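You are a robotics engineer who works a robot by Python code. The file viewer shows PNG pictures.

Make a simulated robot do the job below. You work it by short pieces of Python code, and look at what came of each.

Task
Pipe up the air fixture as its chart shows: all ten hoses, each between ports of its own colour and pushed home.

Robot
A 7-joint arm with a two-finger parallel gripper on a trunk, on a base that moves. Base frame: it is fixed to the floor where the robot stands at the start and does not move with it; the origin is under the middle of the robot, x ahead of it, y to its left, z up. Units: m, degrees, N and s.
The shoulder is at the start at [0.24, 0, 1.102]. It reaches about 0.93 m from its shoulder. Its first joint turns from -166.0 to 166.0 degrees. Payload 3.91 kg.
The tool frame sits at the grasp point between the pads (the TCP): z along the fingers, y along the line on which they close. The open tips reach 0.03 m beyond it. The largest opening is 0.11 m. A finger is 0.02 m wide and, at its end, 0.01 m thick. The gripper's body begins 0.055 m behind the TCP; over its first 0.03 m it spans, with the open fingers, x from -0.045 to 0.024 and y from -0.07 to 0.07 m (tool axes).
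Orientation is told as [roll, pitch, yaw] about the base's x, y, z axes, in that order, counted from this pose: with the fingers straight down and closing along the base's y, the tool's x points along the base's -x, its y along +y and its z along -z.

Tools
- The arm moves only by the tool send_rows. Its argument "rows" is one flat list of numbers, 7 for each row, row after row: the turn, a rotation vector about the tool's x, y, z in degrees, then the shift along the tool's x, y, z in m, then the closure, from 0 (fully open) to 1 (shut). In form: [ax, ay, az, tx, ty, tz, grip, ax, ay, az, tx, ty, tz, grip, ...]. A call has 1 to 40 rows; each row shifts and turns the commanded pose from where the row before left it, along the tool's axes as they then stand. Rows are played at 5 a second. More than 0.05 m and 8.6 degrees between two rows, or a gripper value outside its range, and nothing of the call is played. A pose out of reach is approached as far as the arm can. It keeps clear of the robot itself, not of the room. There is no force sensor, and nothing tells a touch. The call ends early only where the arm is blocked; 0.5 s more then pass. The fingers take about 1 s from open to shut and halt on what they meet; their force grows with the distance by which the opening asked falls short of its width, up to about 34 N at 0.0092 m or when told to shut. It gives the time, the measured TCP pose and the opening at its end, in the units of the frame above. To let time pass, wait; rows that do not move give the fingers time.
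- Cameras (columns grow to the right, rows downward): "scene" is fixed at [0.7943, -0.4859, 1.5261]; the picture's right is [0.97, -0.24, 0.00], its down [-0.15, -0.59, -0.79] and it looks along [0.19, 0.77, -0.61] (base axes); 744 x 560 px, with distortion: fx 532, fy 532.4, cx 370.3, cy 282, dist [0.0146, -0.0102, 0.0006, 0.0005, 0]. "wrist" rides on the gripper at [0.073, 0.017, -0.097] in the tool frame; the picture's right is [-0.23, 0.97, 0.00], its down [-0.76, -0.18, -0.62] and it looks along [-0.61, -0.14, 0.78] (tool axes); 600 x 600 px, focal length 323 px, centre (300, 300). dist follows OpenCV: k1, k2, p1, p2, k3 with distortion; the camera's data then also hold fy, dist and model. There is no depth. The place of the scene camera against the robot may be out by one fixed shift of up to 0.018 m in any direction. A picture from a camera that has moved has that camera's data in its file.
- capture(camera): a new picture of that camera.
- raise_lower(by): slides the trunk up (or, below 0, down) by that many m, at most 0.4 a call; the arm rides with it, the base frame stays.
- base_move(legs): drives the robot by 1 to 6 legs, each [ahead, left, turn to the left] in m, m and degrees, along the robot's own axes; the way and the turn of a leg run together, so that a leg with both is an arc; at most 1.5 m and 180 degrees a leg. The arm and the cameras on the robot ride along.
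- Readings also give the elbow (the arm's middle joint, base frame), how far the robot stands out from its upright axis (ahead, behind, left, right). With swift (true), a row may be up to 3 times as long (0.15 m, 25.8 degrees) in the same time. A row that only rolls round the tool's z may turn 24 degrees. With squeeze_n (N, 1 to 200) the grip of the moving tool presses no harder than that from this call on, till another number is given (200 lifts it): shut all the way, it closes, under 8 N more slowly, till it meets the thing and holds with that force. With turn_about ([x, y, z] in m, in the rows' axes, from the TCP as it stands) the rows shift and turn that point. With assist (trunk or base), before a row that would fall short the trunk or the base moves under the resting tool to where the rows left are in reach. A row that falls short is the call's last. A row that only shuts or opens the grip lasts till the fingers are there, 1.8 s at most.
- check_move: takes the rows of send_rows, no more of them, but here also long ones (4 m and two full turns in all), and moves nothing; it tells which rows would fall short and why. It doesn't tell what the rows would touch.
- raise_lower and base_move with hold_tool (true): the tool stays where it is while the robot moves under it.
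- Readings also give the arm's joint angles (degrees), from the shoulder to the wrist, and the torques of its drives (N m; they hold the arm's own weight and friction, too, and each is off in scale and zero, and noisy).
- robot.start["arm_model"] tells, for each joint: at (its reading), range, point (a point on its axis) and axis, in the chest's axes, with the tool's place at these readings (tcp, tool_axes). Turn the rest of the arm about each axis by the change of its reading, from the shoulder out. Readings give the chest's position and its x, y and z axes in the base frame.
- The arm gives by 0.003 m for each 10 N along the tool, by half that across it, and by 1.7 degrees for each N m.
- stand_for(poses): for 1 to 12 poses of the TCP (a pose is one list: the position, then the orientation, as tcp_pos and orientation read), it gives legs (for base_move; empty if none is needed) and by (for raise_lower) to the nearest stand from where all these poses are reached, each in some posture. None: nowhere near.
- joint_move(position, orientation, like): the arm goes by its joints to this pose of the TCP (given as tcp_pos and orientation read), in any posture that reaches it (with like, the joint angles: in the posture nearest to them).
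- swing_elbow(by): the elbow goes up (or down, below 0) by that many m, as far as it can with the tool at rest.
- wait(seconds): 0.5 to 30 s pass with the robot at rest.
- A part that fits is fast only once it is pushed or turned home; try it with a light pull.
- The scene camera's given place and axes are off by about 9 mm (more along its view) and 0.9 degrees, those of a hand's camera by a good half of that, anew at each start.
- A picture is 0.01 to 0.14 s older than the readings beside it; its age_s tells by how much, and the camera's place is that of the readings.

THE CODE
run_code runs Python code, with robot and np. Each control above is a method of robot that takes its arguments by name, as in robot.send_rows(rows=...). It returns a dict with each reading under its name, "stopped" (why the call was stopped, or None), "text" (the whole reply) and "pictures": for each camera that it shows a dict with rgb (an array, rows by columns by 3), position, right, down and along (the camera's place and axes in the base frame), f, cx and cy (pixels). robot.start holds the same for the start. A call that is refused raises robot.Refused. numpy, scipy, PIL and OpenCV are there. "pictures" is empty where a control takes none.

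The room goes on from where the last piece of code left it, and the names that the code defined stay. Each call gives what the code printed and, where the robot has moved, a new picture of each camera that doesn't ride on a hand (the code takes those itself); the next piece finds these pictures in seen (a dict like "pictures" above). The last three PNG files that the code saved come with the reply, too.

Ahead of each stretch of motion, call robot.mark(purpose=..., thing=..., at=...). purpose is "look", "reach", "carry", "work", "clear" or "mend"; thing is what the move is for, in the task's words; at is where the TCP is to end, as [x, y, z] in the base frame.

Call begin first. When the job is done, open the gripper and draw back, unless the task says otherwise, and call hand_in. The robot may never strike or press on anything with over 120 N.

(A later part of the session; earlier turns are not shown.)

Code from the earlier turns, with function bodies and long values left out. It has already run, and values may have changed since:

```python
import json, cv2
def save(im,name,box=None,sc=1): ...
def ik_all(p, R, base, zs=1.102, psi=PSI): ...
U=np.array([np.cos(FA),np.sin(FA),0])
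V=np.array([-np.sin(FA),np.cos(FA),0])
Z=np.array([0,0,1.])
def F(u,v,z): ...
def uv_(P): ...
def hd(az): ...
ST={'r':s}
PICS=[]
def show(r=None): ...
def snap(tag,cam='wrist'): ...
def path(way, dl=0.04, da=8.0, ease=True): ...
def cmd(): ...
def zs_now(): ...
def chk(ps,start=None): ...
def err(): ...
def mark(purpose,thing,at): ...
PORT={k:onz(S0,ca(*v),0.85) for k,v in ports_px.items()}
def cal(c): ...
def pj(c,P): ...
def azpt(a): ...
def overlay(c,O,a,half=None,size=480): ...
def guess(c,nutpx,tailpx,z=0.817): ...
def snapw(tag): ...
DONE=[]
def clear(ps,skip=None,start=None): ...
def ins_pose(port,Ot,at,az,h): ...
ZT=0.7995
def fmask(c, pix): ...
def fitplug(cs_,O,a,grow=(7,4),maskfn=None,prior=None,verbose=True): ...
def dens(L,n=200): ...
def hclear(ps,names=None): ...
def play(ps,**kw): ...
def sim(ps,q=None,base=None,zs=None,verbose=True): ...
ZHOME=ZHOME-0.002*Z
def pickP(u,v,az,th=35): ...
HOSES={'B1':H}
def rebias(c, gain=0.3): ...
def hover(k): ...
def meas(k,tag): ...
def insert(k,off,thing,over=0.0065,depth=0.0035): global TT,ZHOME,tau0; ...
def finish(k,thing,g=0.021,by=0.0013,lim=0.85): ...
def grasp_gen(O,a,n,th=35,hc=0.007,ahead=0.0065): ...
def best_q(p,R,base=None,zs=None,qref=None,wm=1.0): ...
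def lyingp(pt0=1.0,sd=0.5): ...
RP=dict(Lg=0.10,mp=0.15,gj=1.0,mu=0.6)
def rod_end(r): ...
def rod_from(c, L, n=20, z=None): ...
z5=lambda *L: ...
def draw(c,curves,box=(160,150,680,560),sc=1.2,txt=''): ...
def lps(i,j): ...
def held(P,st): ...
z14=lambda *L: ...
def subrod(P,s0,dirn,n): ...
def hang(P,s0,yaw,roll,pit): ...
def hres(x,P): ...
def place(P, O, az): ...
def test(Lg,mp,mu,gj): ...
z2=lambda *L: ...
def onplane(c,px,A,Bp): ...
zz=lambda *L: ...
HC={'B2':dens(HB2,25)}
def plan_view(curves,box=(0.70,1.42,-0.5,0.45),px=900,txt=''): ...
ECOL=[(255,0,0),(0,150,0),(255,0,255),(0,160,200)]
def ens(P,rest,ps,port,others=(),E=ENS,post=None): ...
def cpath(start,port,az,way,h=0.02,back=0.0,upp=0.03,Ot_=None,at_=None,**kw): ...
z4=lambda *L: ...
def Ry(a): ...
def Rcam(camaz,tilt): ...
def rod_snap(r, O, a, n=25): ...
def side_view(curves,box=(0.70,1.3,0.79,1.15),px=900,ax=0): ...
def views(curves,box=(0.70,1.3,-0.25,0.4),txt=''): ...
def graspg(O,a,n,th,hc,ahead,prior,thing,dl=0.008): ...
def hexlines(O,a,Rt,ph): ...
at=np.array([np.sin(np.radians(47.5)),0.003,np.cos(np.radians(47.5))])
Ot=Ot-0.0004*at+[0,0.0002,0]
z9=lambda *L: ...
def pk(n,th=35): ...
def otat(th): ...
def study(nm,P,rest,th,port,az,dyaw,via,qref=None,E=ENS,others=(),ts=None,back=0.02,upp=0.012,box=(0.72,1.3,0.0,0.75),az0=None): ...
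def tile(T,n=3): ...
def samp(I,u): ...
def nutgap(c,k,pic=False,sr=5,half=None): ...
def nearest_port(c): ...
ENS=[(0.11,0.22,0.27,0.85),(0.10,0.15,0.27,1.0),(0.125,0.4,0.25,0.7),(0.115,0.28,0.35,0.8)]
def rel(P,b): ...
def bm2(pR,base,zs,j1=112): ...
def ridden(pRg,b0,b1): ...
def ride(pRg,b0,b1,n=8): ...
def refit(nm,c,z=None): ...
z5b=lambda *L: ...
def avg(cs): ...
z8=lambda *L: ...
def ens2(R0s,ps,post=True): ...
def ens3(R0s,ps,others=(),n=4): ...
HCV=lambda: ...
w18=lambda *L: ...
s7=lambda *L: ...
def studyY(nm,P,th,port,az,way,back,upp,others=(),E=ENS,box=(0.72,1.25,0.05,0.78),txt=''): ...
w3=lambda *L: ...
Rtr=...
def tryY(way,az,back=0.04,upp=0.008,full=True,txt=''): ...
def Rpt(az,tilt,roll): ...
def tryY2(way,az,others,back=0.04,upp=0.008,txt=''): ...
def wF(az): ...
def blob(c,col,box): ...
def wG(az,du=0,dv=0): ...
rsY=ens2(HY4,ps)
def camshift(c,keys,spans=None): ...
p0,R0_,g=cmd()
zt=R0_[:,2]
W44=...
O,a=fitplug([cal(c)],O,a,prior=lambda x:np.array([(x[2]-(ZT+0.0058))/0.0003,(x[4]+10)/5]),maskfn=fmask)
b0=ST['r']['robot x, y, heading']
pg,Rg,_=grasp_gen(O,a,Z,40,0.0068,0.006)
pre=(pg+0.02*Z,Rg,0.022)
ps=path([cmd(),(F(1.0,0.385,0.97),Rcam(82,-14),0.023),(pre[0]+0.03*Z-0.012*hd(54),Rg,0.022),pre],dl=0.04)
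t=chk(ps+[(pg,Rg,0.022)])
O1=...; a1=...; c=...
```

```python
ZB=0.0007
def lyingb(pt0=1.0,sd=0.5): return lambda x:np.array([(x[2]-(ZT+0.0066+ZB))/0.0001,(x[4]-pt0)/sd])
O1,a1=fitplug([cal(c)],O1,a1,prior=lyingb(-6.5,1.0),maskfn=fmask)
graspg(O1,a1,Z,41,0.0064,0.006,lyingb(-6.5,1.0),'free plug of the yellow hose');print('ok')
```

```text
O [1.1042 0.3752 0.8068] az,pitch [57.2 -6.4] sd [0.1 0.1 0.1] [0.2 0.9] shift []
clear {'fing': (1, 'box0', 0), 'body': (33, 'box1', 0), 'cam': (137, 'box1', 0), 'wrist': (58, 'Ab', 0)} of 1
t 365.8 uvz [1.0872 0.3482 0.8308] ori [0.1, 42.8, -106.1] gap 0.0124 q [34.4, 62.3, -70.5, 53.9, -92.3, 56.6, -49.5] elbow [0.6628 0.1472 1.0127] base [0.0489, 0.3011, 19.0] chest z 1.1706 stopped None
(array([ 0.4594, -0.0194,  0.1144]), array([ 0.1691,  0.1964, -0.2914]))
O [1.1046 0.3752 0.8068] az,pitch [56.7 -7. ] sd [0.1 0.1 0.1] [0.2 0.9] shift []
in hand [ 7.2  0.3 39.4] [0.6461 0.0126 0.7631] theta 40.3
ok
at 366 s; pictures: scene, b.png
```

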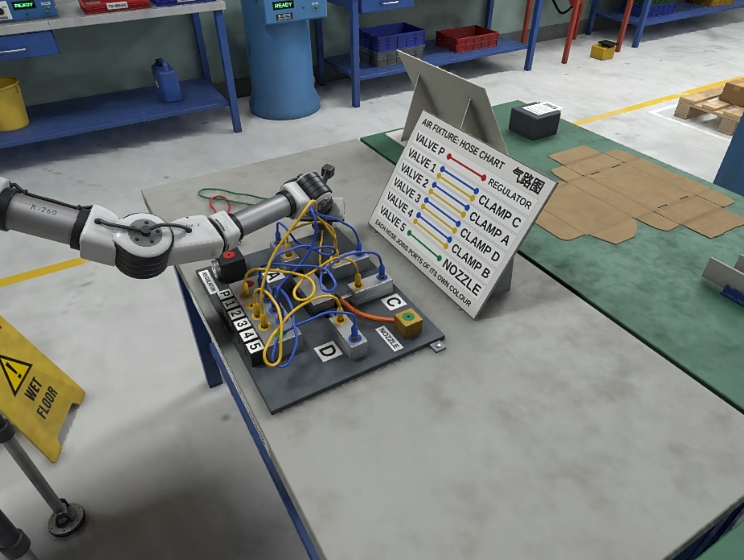

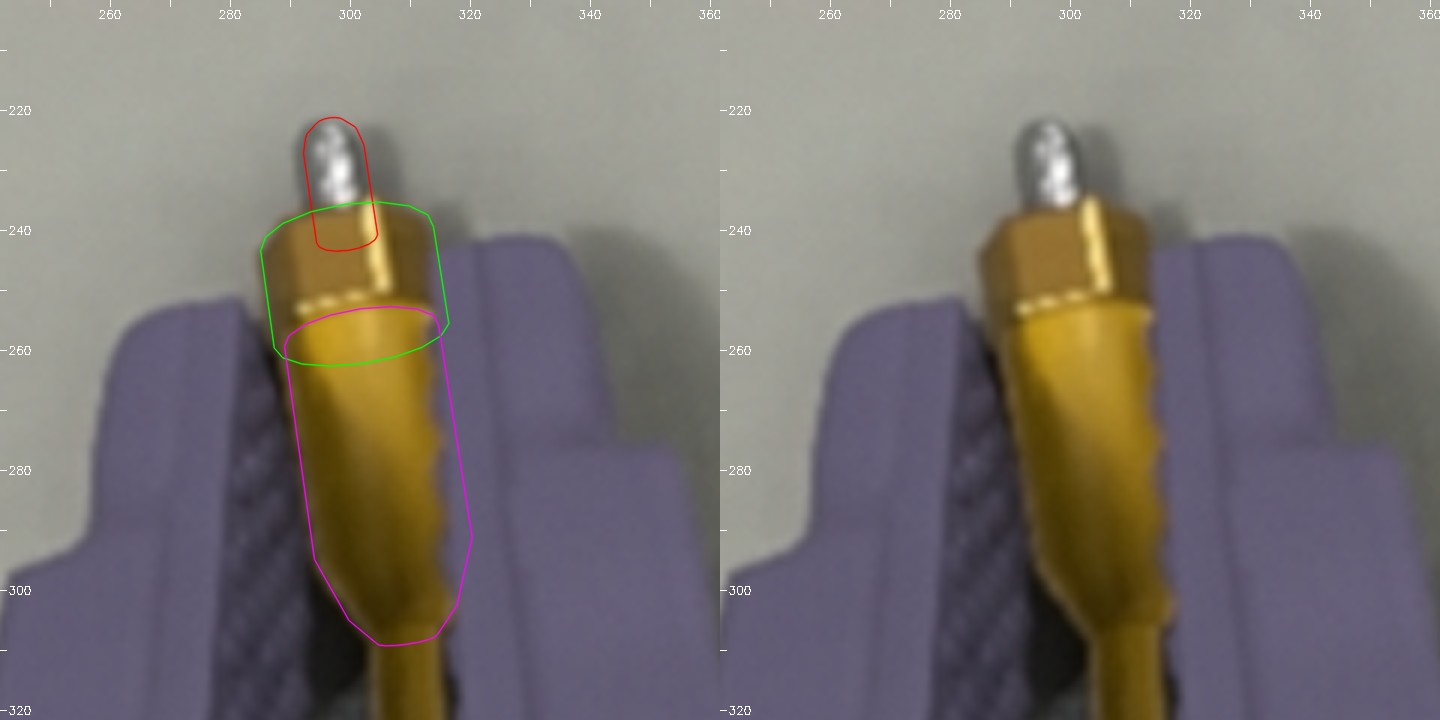

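```python
p0,R0_,_=cmd();u0,v0,z0=uv_(p0);Oh=p0+R0_@Ot;ah=R0_@at
RSY=[]
for e,r in zip(ENS,rsY):
    RP.update(zip(('Lg','mp','mu','gj'),e));RSY.append(rod_snap(r,Oh,ah))
RP.update(zip(('Lg','mp','mu','gj'),ENS[0]))
ph,Rh=ins_pose('2y',Ot,at,0,0.020);print(uv_(ph));pf=ph-0.022*U+0.008*Z
way=[((u0,v0+0.004,0.868),Rcam(59,-39)),((1.04,0.395,0.98),Rcam(88,-14)),((0.92,0.355,1.07),Rcam(128,17)),((0.81,0.21,1.06),Rcam(165,34)),((0.768,0.113,0.985),Rcam(178,39))]
ps=path([cmd()]+[(F(*p),R,0) for p,R in way]+[(pf,Rh,0),(ph,Rh,0)]);sim(ps);clear(ps[2:]);hclear(ps);print(chk(ps))
T=[views(HCV()+[(r.nodes(),c_) for r,c_ in zip(o_,ECOL)],box=(0.7,1.15,-0.1,0.45)) for o_ in (RSY,ens3(RSY,ps),ens3(RSY,ps,[HC['B4'],HC['B3'],HC['Y1'],HC['Y3']]))]
save(np.hstack(T),'a.png')
```

```text
[0.7928 0.0991 0.9069]
n 25 q [ 104.   78. -104.  131. -133.   55. -140.] margin 6 (j4 row 20) maxstep 10 arm clear 58 ('elbow', '1y', 0) elbow [ 0.34 -0.06  1.08]
clear {'fing': (11, '1y', 22), 'body': (80, '1y', 22), 'cam': (112, 'box2', 22), 'wrist': (140, 'Ab', 0)} of 23
hose clear {'B2': (54, 'fing', 24, [0.85, 0.04, 0.89]), 'Y2': (16, 'fing', 24, [0.81, 0.06, 0.91]), 'B1': (35, 'fing', 24, [0.85, 0.06, 0.89]), 'B3': (33, 'fing', 24, [0.85, 0.13, 0.89]), 'Y1': (13, 'fing', 24, [0.81, 0.13, 0.91]), 'Y3': (40, 'fing', 24, [0.82, 0.04, 0.91]), 'B4': (28, 'fing', 24, [0.85, 0.1, 0.89])}
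every row is in reach
at 366 s; pictures: scene, a.png
```

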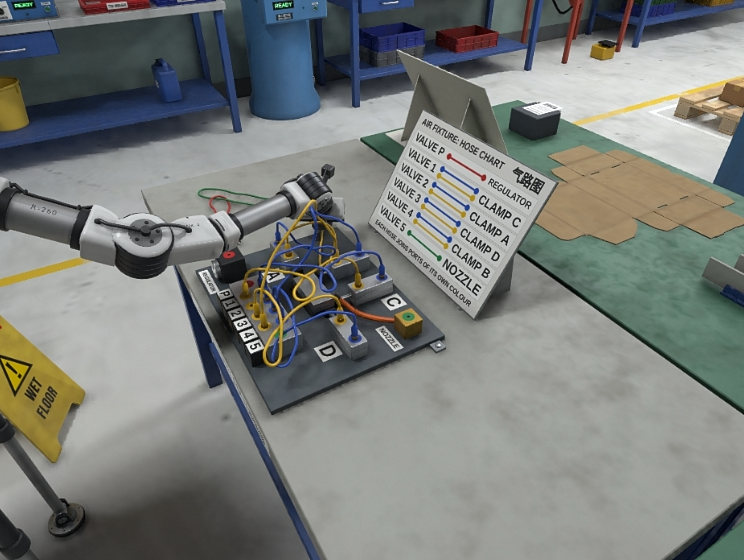

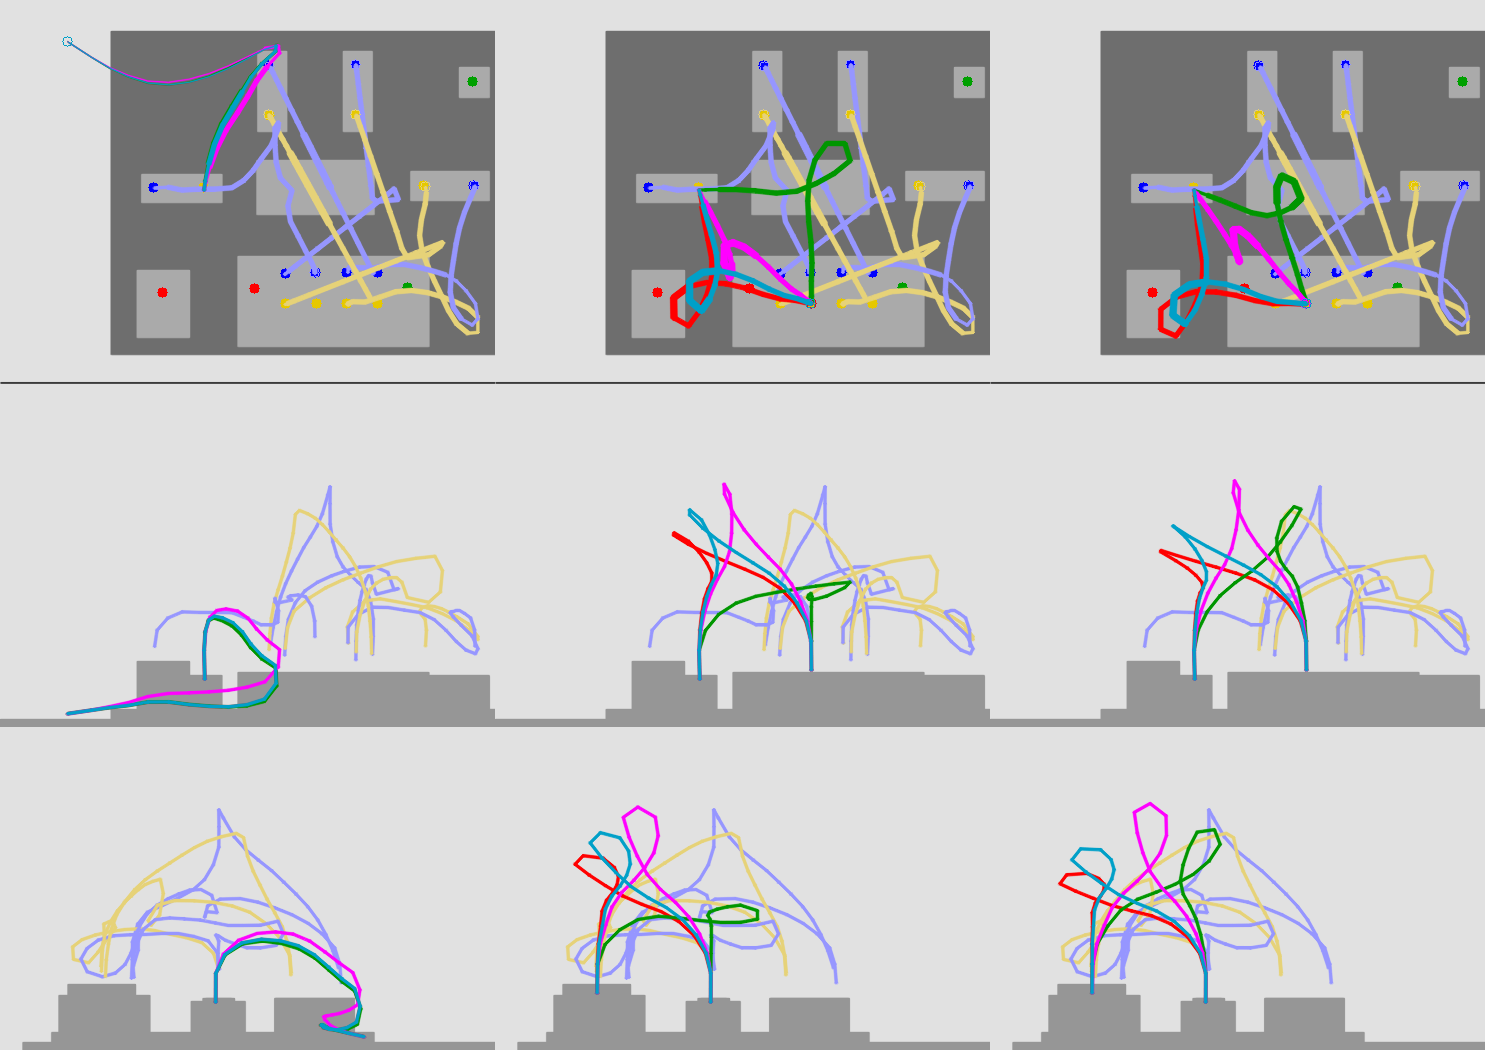

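```python
mark('carry','yellow hose plug to valve 2',ph);play(ps);show();print(err());c,o=hover('2y');S46=PICS[-1];save(S46['rgb'],'b.png',(160,150,420,380),5)
x=camshift(c,['2y','P','5','3y','1y'],{'3y':100,'1y':100})
```

```text
t 371.4 uvz [0.793  0.0993 0.9058] ori [-0.1, -40.2, 16.4] gap 0.0124 q [102.0, 83.3, -105.7, 130.6, -132.7, 50.9, -135.2] elbow [ 0.3472 -0.0684  1.1164] base [0.0488, 0.3011, 19.0] chest z 1.17 stopped None
(array([ 0.1089,  0.2572, -1.071 ]), array([-0.0958,  0.0541,  0.0346]))
port 2y shift px [0. 0.] contrast 44 est-map [0. 0. 0.]
tip-port [0.1 0.1 9.3] tilt [-0.1  0.1]
2y [0. 0.] 44
P [ 0.6 -0.3] 57
5 [-0.9  0.6] 29
3y [-0.3  0.5] 41
1y [ 0.7 -0. ] 50
world shift mm [-0.88  0.11  0.54] res [ 0.   0.1  0.3  0.3  0.1 -0.2 -0.1 -0.3 -0.2  0. ]
at 371 s; pictures: scene, a.png, b.png
```

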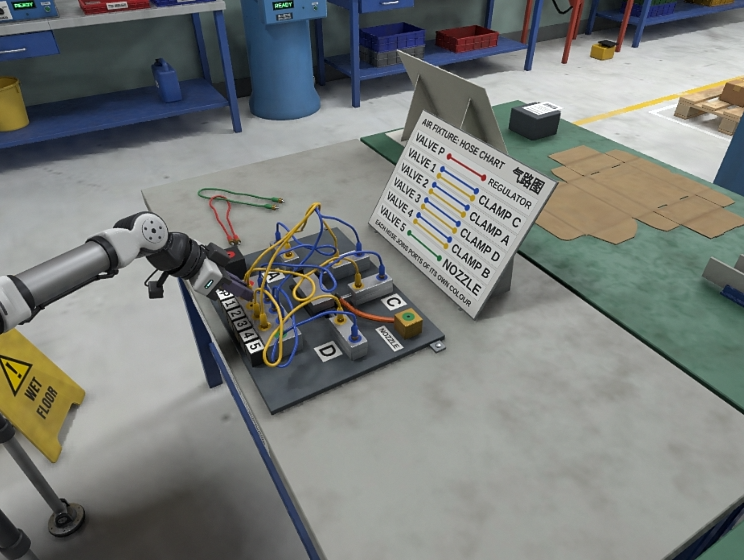

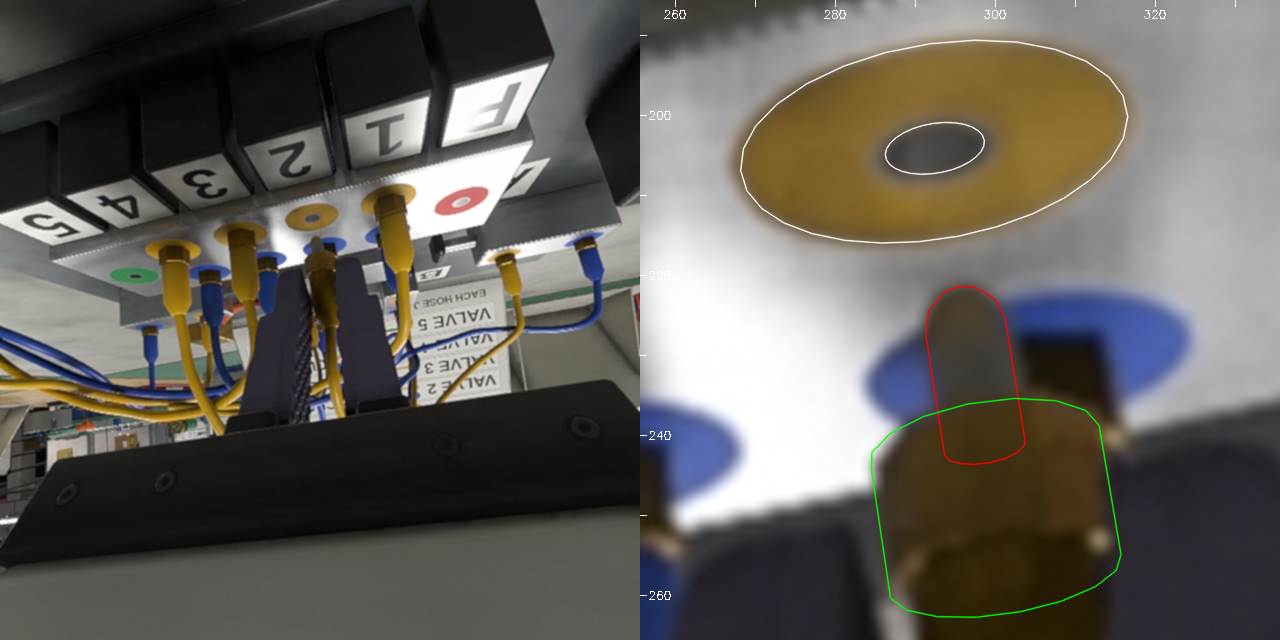

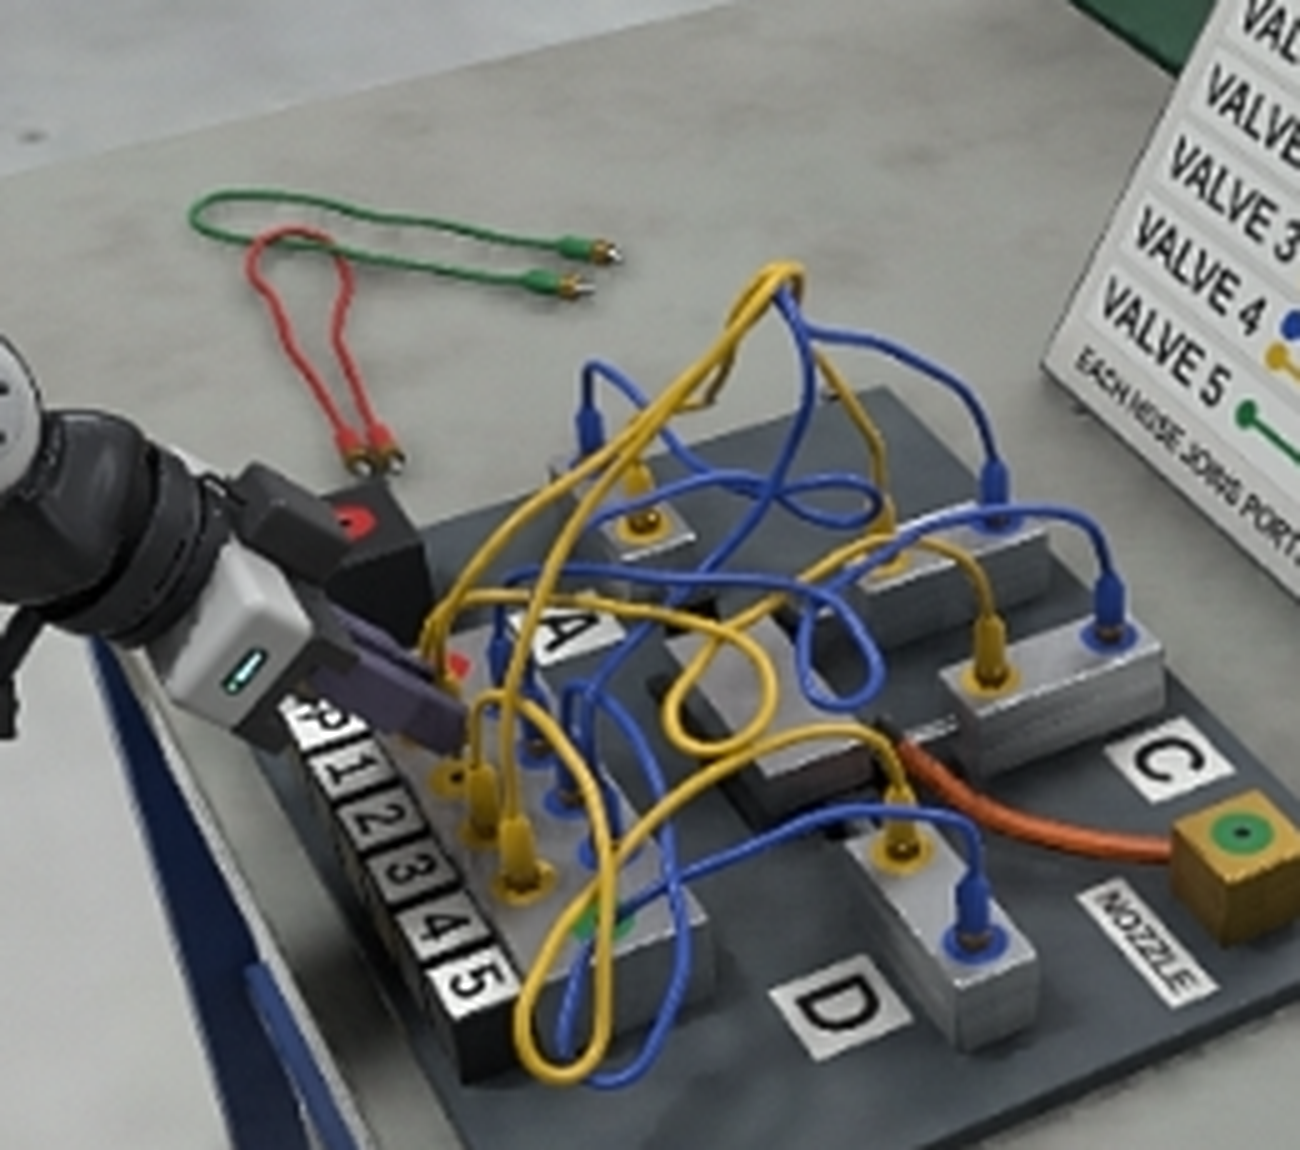

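```python
ok=insert('2y',o+0.0003*U+0.0001*Z,'yellow hose plug into valve 2',over=0.007);print(ok,nutgap(PICS[-1],'2y'))
save(PICS[-1]['rgb'],'b.png',None,1.6)
```

```text
enter err [0.4 0.3 0.9] force [-0.8 -0.3  2.3] seat 8.8 edges [-1.8, -0.2] GAP 9.8 fingers 0.0124
False (np.float64(1.65), 25, 0.18)
at 373 s; pictures: scene, a.png, b.png
```

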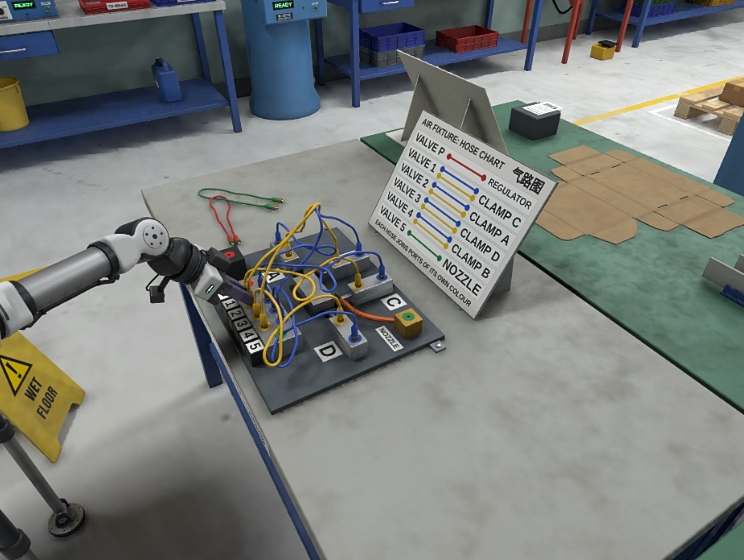

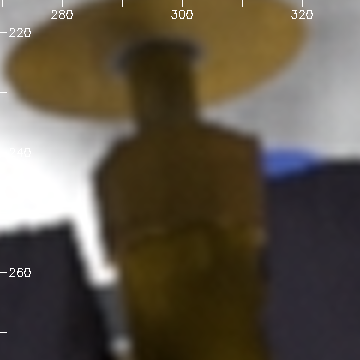

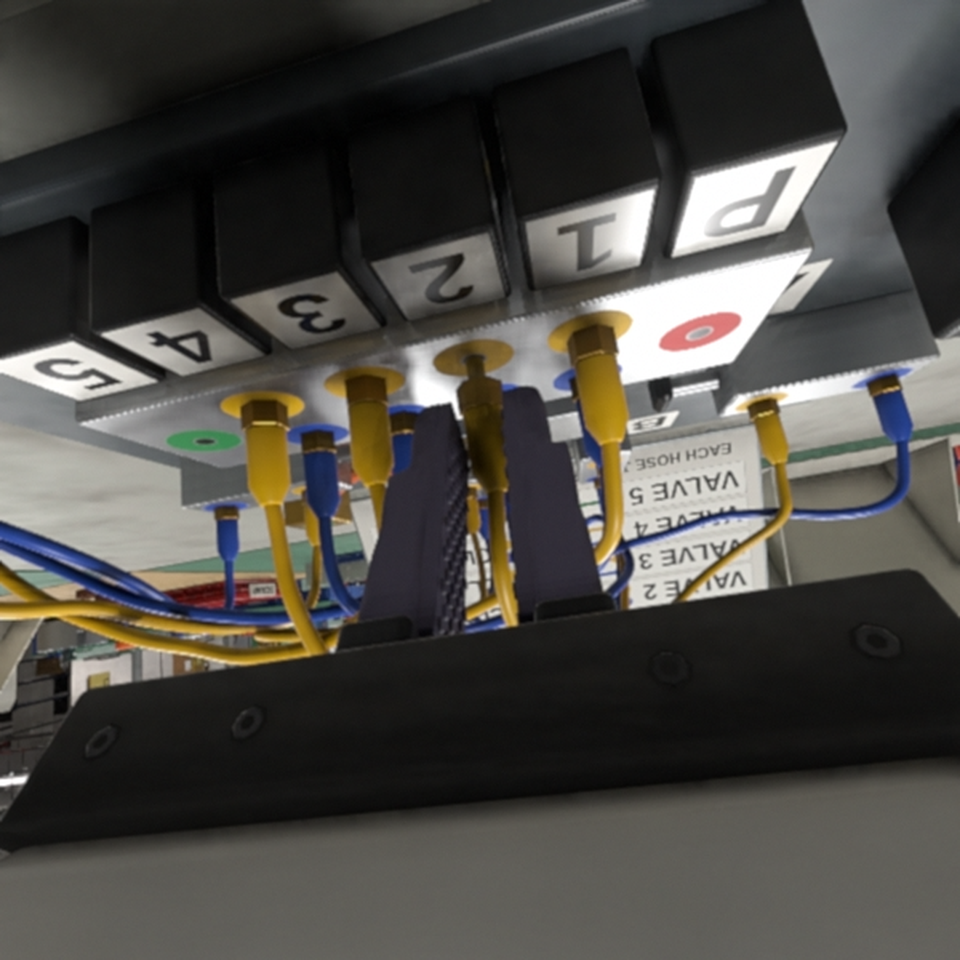

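```python
def press(k,over=0.007):
    global ZHOME
    p,sg,fz=ST['enter'];R=cmd()[1];ZHOME=cmd()[0]-(sg-max(fz,0)*0.3)*0.001*Z
    play(path([cmd(),(ZHOME-over*Z,R,0)],dl=0.004));c,f,sg,gp=meas(k,'press');ST['press']=(sg,gp,f[2]);save(np.hstack(TT),'a.png')
press('2y',0.0068);print(nutgap(PICS[-1],'2y'))
```

```text
press err [0.3 0.3 8.5] force [-1.   0.6 13.3] seat 0.3 edges [-2.0, -0.3] GAP 1.45 fingers 0.0124
(np.float64(0.1), 21, 0.66)
at 374 s; pictures: scene, a.png
```

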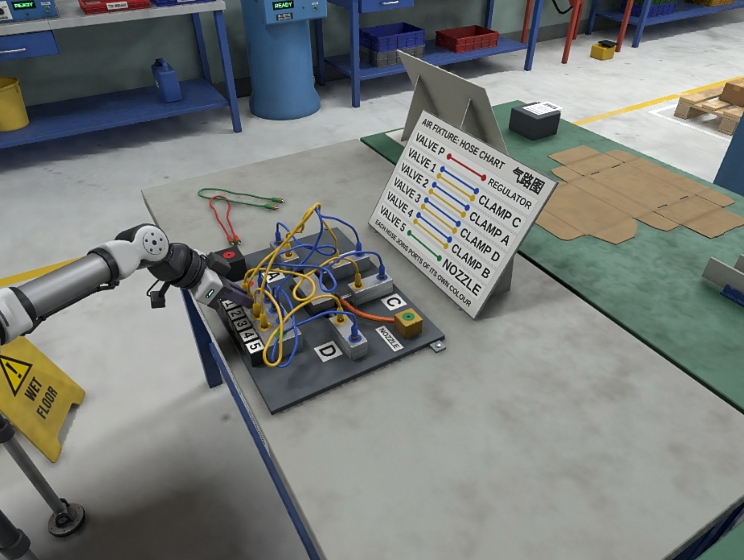

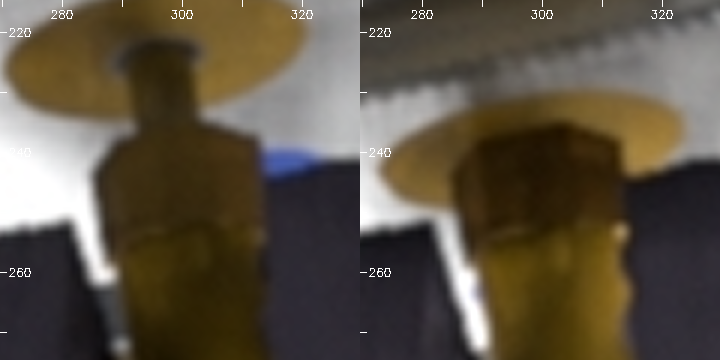

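```python
ok=finish('2y','yellow hose plug in valve 2',g=0.019,by=0.0018);print(ok,nutgap(PICS[-2],'2y'),nutgap(PICS[-1],'2y'),len(DONE))
c=PICS[-1];W47=c;save(np.hstack([nutgap(c,k,pic=True,half=30) for k in ('4y','3y','2y','1y','4b','Ay')]),'b.png')
```

```text
pull err [ 0.3 -0.3 -0.7] force [-0.9 -0.4  0.4] seat 0.4 edges [-1.9, -0.3] GAP 1.5 fingers 0.0124
open err [-0.2  1.1  0.6] force [-0.8 -0.1  0.9] seat 1.9 edges [1.1, 1.1] GAP 0.8 fingers 0.0194
True (np.float64(0.1), 22, 0.65) (np.float64(0.25), 23, 0.59) 16
at 376 s; pictures: scene, a.png, b.png
```

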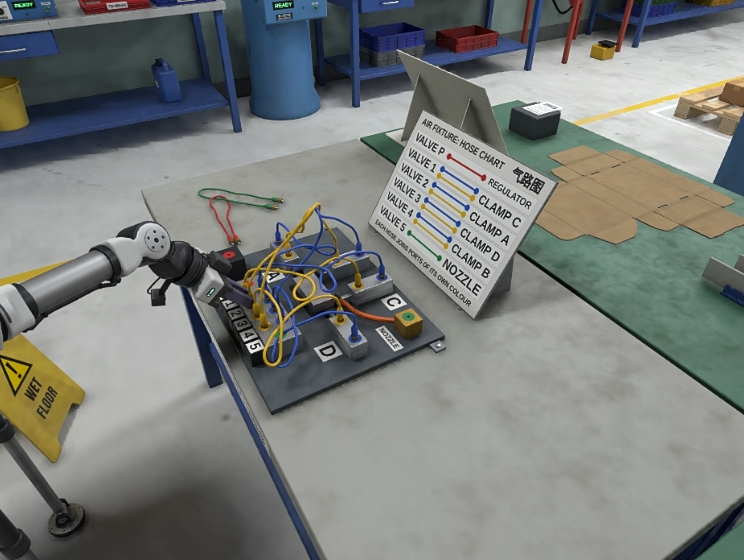

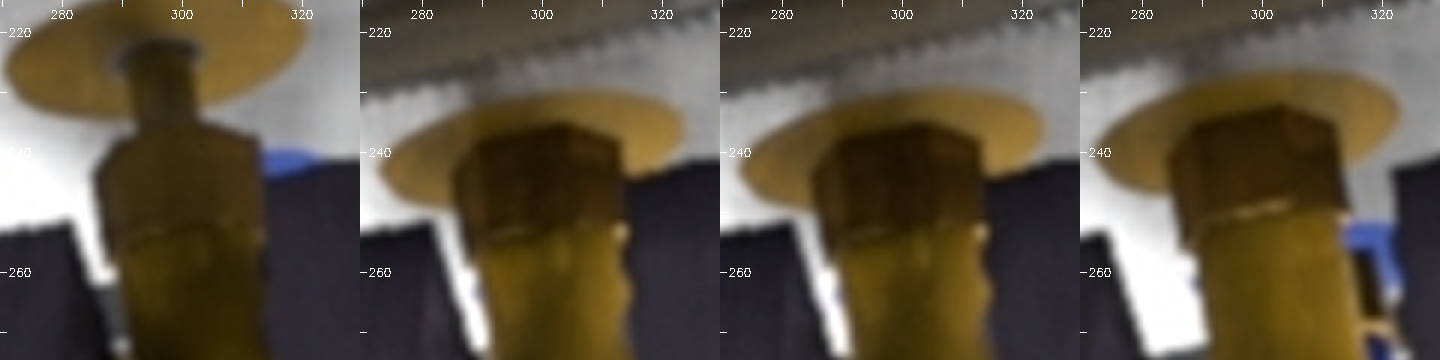

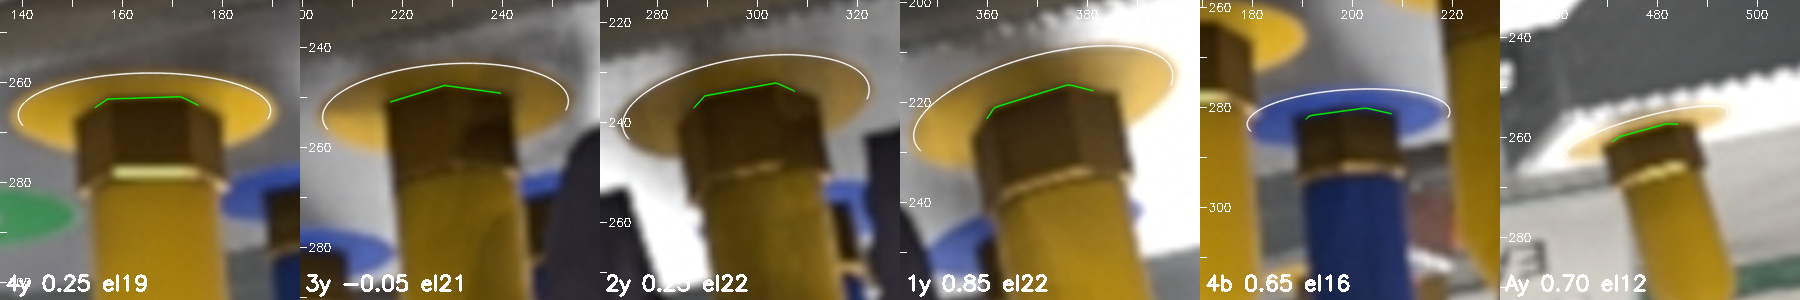

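```python
def visible(c,k):
    if c['cam']!='wrist': return False
    cc=cal(c);d=PORT[k]-cc['position']
    if d@cc['along']<0.05 or np.linalg.norm(d)>0.21: return False
    u=pj(cc,PORT[k]);return 35<u[0]<565 and 35<u[1]<400 and fmask(c,np.array([u]))[0] or (abs(u[0]-298)<15 and abs(u[1]-238)<10)
rows=[];ims=[]
for c in PICS[150:]:
    if visible(c,'1y'):
        g=nutgap(c,'1y')
        if g[2]>0.4 and g[1]<36: rows.append((c['i'],c['tag'],float(g[0]),g[1],g[2]));ims.append(nutgap(c,'1y',pic=True,half=30))
print(len(PICS));print(rows)
idx=np.linspace(0,len(ims)-1,min(18,len(ims))).round().astype(int);print([rows[i][0] for i in idx]);save(tile([ims[i] for i in idx],6),'a.png')
```

```text
259
[(150, 'press', -0.05, 14, 0.72), (151, 'pull', 0.0, 15, 0.73), (152, 'open', 0.15, 15, 0.79), (173, 'hover', 0.4, 25, 0.91), (175, 'enter', 0.4, 22, 0.96), (176, 'press', 0.45, 18, 1.02), (177, 'pull', 0.45, 19, 1.0), (178, 'open', 0.45, 19, 1.01), (214, 'front', 0.4, 24, 0.9), (255, 'enter', 0.75, 25, 0.45), (256, 'press', 0.85, 21, 0.67), (257, 'pull', 0.8, 22, 0.64), (258, 'open', 0.85, 23, 0.59)]
[150, 151, 152, 173, 175, 176, 177, 178, 214, 255, 256, 257, 258]
at 376 s; pictures: a.png
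```

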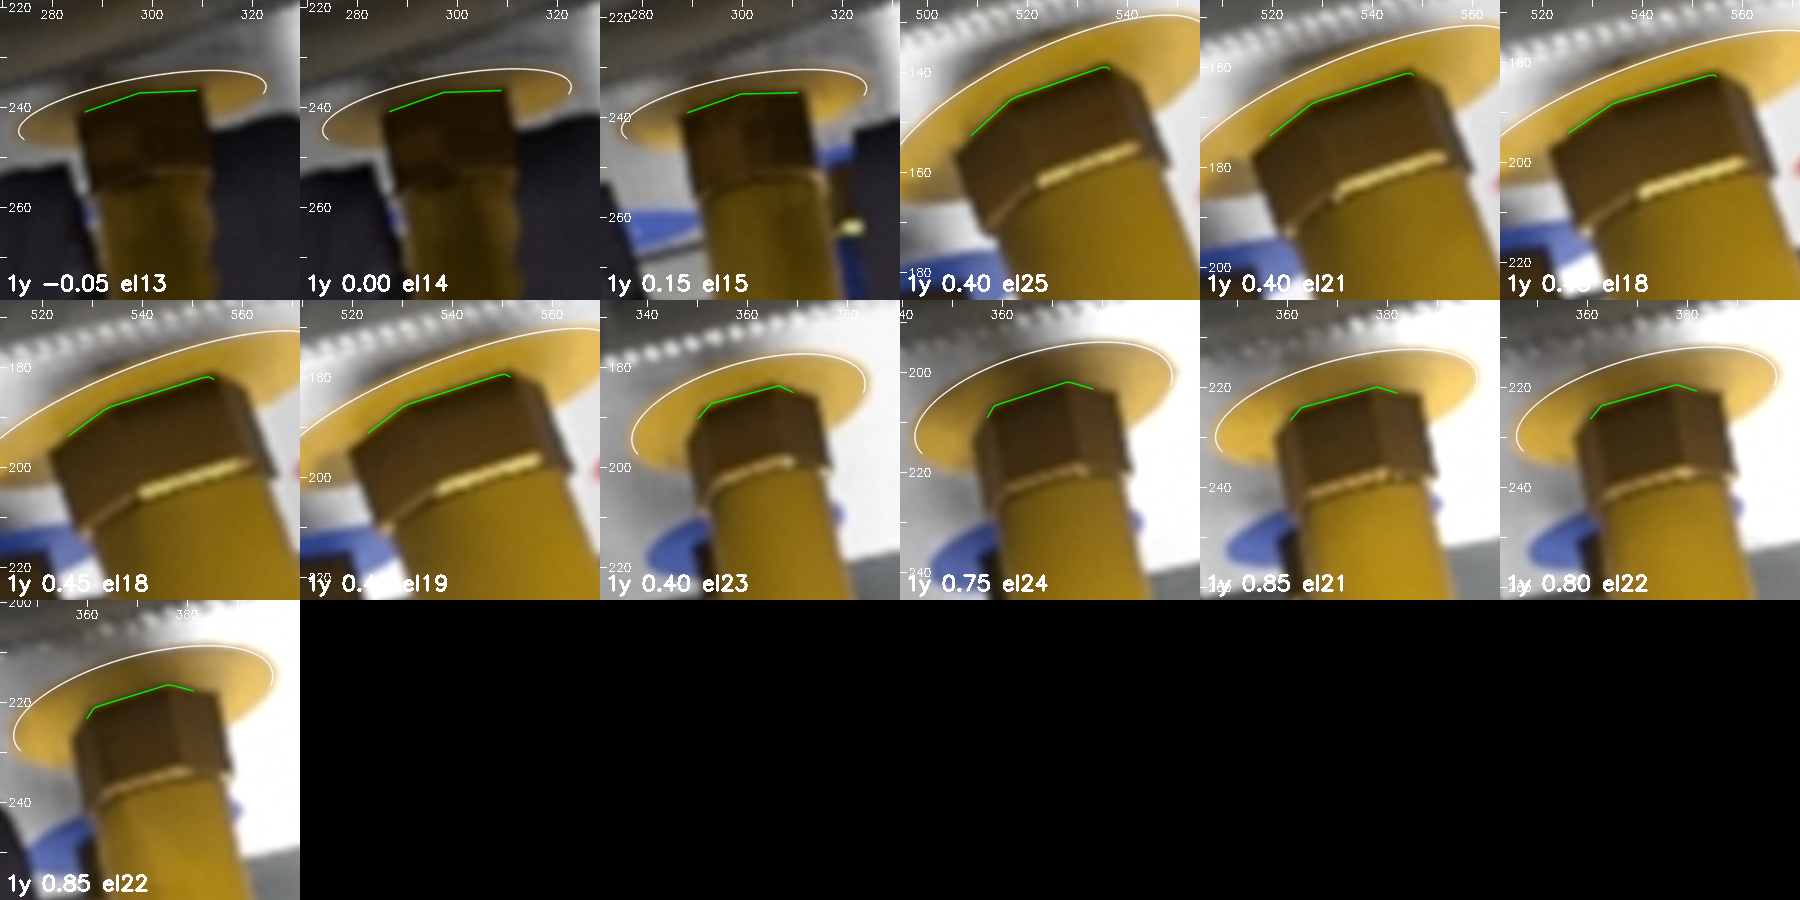

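```python
p0,R0_,g=cmd()
psR=path([cmd(),(p0-0.018*U+0.014*Z,R0_,g),(p0-0.03*U+0.045*Z,R0_,g),(F(0.765,0.125,0.985),Rcam(172,34),0.016),(F(0.775,0.20,1.02),Rcam(155,24),0.012)],dl=0.03)
zt_=ZT+0.0295+0.0012+ZB
pE=F(0.889,0.560,zt_);RE=Rcam(88,0)
psG=path([psR[-1],(F(0.83,0.40,1.0),Rcam(118,9),0.004),(pE+0.075*Z-0.01*V,RE,0.0),(pE+0.03*Z,RE,0.0)],dl=0.045)
sim(psR+psG);clear(psR[2:]+psG);hclear(psR+psG,['B4','Y1','Y2']);print(chk(psR+psG))
b0=ST['r']['robot x, y, heading']
for nm,v in {'Ga':pickP(1.017,0.50,-47,45),'Ga2':pickP(0.915,0.455,-78,45),'Rb':pickP(0.96,0.40,-68,45),'Ra':pickP(0.85,0.397,-97,45)}.items():
    Q,EL=ik_all(v[0],v[1],b0,zs_now());m=(Q[:,2]<0)&(Q[:,5]>0)&(Q[:,1]>0)&(EL[:,2]>0.97);print(nm,bm2(v,b0,zs_now()),Q[m][[0,m.sum()//2,-1]].round().tolist())
```

```text
n 20 q [ 16.  82. -96.  81. -97.  83. -19.] margin 7 (j4 row 4) maxstep 11 arm clear 165 ('elbow', 'box3', 19) elbow [0.73 0.24 1.11]
clear {'fing': (30, 'box0', 17), 'body': (115, 'box0', 17), 'cam': (145, 'box0', 17), 'wrist': (180, 'box0', 17)} of 18
hose clear {'Y2': (18, 'fing', 0, [0.81, 0.06, 0.88]), 'Y1': (16, 'fing', 0, [0.81, 0.13, 0.88]), 'B4': (43, 'fing', 0, [0.85, 0.1, 0.89])}
every row is in reach
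Ga 28 [[-13.0, 98.0, -146.0, 61.0, -94.0, 70.0, 128.0], [-1.0, 82.0, -112.0, 61.0, -127.0, 89.0, 121.0], [1.0, 63.0, -77.0, 61.0, -163.0, 100.0, 105.0]]
Ga2 18 [[-13.0, 100.0, -146.0, 66.0, -77.0, 84.0, 150.0], [-2.0, 88.0, -120.0, 66.0, -102.0, 100.0, 150.0], [3.0, 72.0, -96.0, 66.0, -130.0, 115.0, 143.0]]
Rb 22 [[-5.0, 102.0, -146.0, 72.0, -87.0, 77.0, 144.0], [10.0, 84.0, -113.0, 72.0, -120.0, 100.0, 138.0], [13.0, 64.0, -85.0, 72.0, -153.0, 114.0, 123.0]]
Ra 17 [[-6.0, 103.0, -146.0, 77.0, -68.0, 86.0, 165.0], [5.0, 92.0, -125.0, 77.0, -88.0, 101.0, 169.0], [11.0, 81.0, -109.0, 77.0, -104.0, 113.0, 167.0]]
at 376 s; pictures: scene
```

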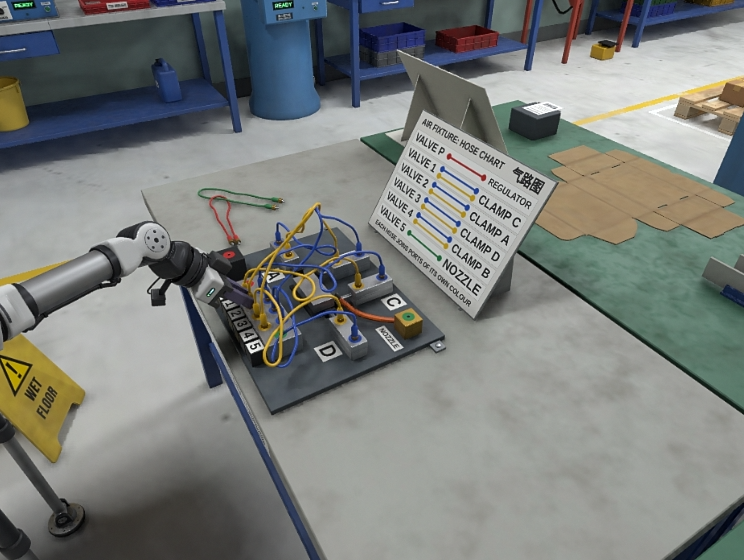

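```python
mark('clear','yellow hose plug in valve 2',psR[-1][0]);play(psR);show();print(err())
W48=snapw('up');S48=snap('up','scene');save(W48['rgb'],'a.png',None,1.8);save(S48['rgb'],'b.png',(200,180,400,350),7)
```

```text
t 378.0 uvz [0.7745 0.1988 1.02  ] ori [-0.2, -24.1, -8.7] gap 0.0124 q [80.6, 98.6, -85.9, 135.6, -105.2, 84.3, -95.1] elbow [ 0.4804 -0.0532  1.2235] base [0.0489, 0.3011, 19.0] chest z 1.1651 stopped None
(array([-0.4697, -1.1939, -0.    ]), array([ 0.2   , -0.1   ,  0.0002]))
at 378 s; pictures: scene, a.png, b.png
```

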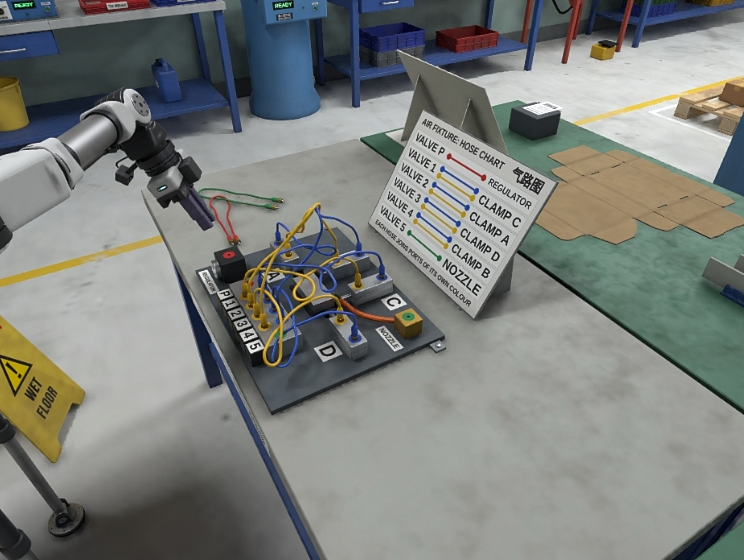

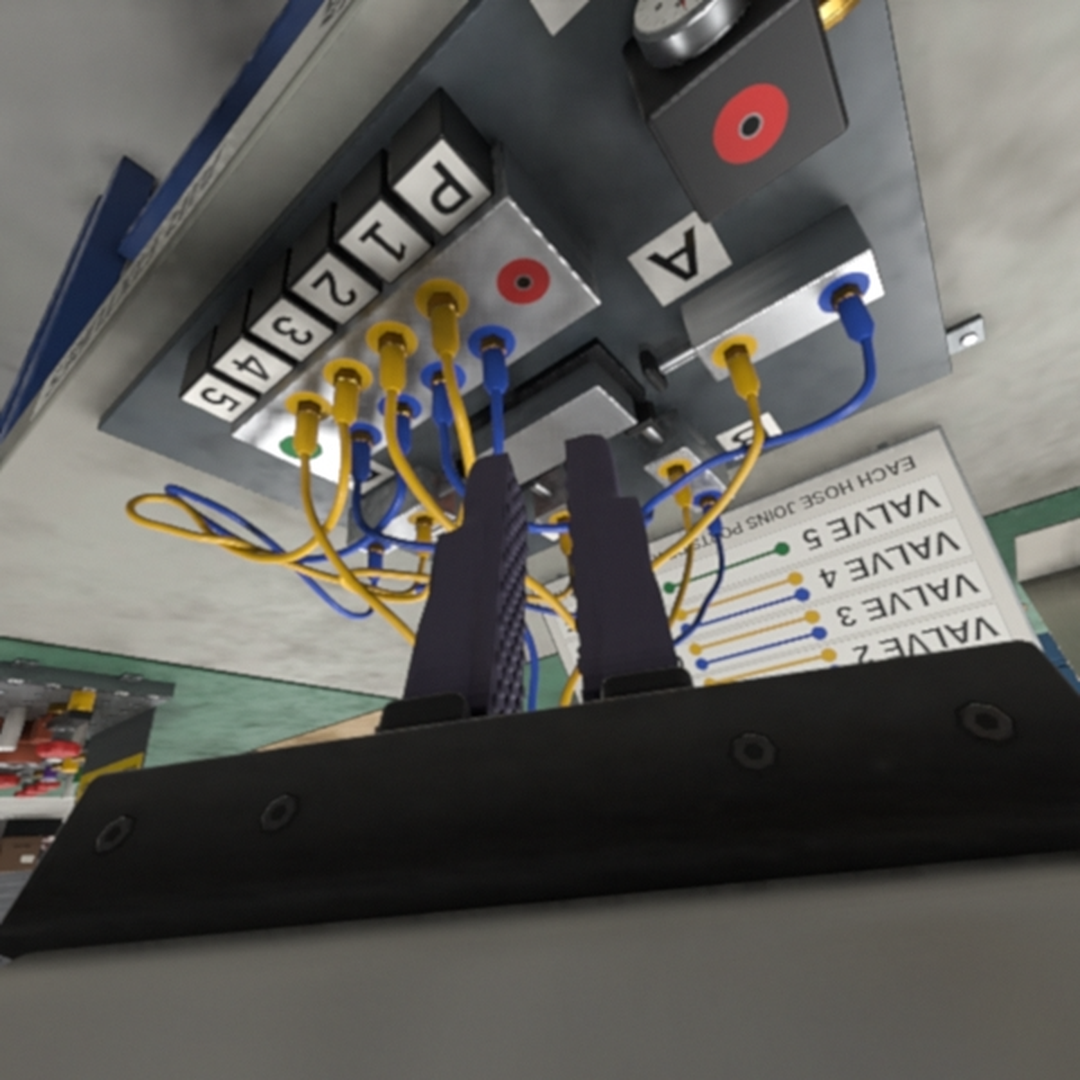

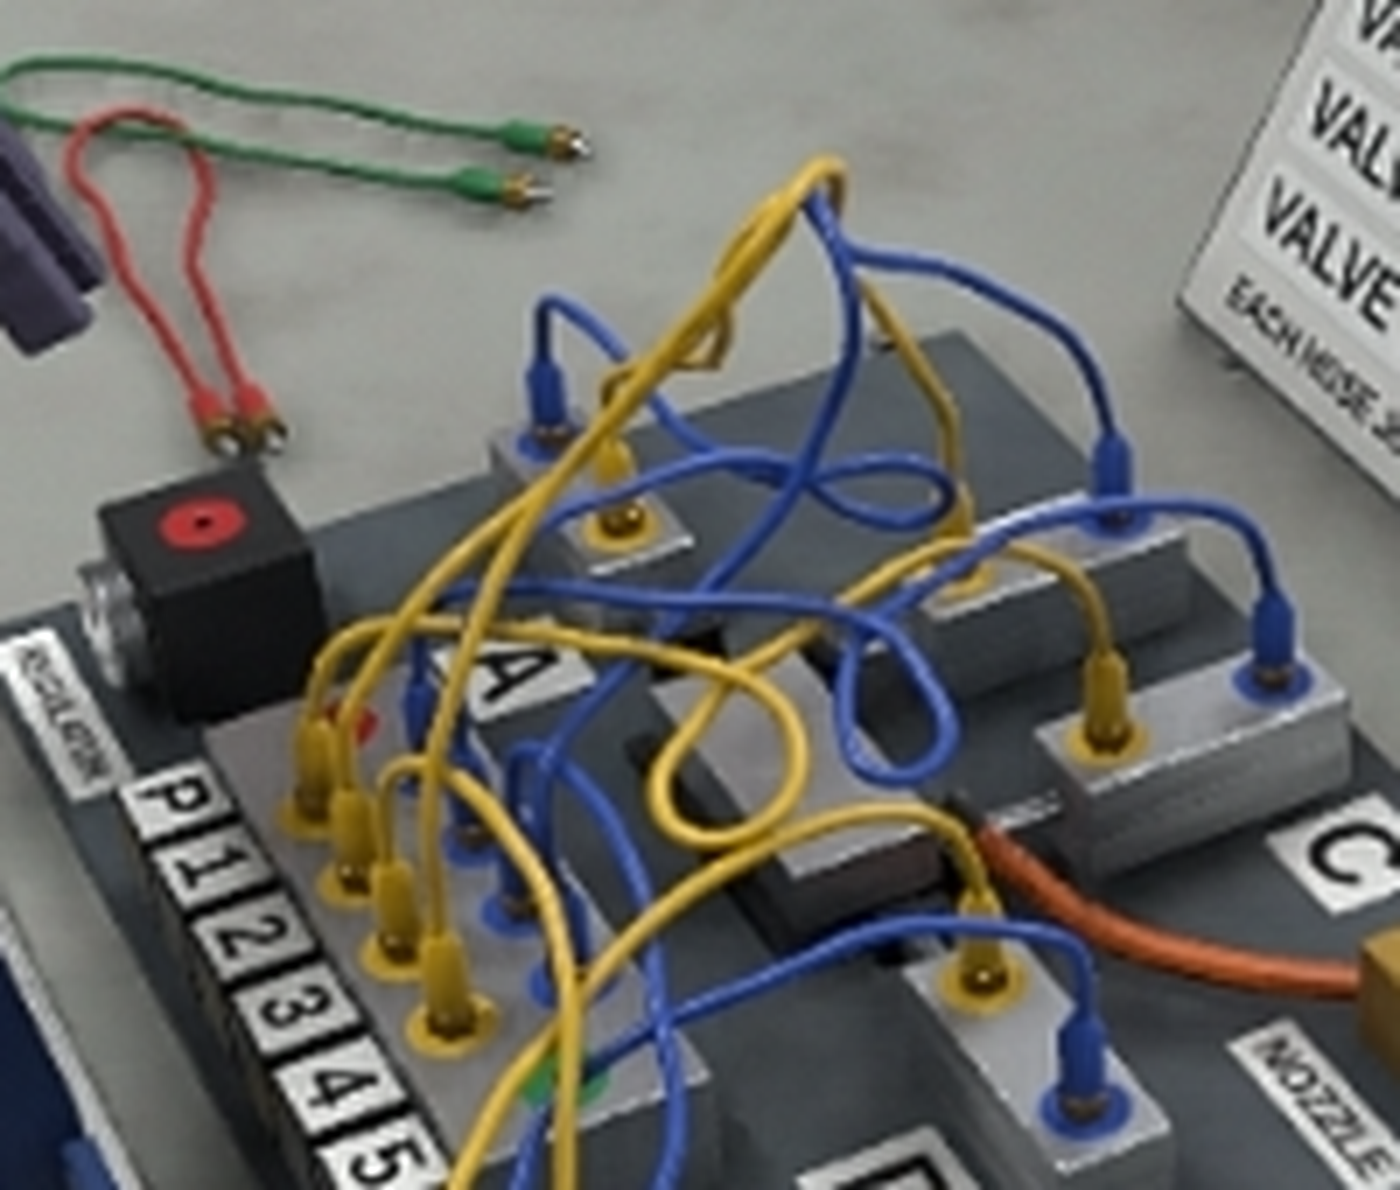

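```python
HC['Y4']=dens(np.array([[0.813,0.099,0.885],[0.816,0.099,0.92],[0.84,0.102,0.955],[0.885,0.108,0.99],[0.925,0.11,1.03],[0.945,0.13,1.02],[0.945,0.16,0.97],[0.945,0.20,0.93],[0.942,0.224,0.905],[0.942,0.224,0.88]]),25);HOSES['Y4']=np.array([F(*p) for p in HC['Y4']])
psG=path([cmd(),(F(0.83,0.40,1.0),Rcam(118,9),0.004),(pE+0.075*Z-0.01*V,RE,0.0),(pE+0.025*Z,RE,0.0)],dl=0.045);t=chk(psG);print(t)
if t.startswith('every'):
    mark('reach','red hose, to part its legs',psG[-1][0]);play(psG);show();print(err());c=snapw('pre');W49=c;print(rebias(c))
    tip=np.array([uv_(pE)+[x,y,-0.0295] for x,y in((-.0095,-.0096),(.0095,-.0096),(.0095,.0096),(-.0095,.0096),(-.0095,-.0096))])
    save(draw(c,[(tip,(255,255,0)),(Rtr,(0,255,255))],box=(0,0,600,450),sc=2.5),'a.png')
```

```text
every row is in reach
t 380.9 uvz [0.8878 0.5606 0.8557] ori [0.0, -0.1, -75.5] gap 0.0 q [15.9, 81.4, -96.0, 80.0, -97.4, 82.8, -20.2] elbow [0.7233 0.2438 1.1123] base [0.0488, 0.3011, 19.0] chest z 1.1697 stopped None
(array([-1.1864,  0.5515, -0.2   ]), array([-0.0002, -0.1   , -0.2   ]))
[-1.2633  0.2585 -0.1384]
at 381 s; pictures: scene, a.png
```

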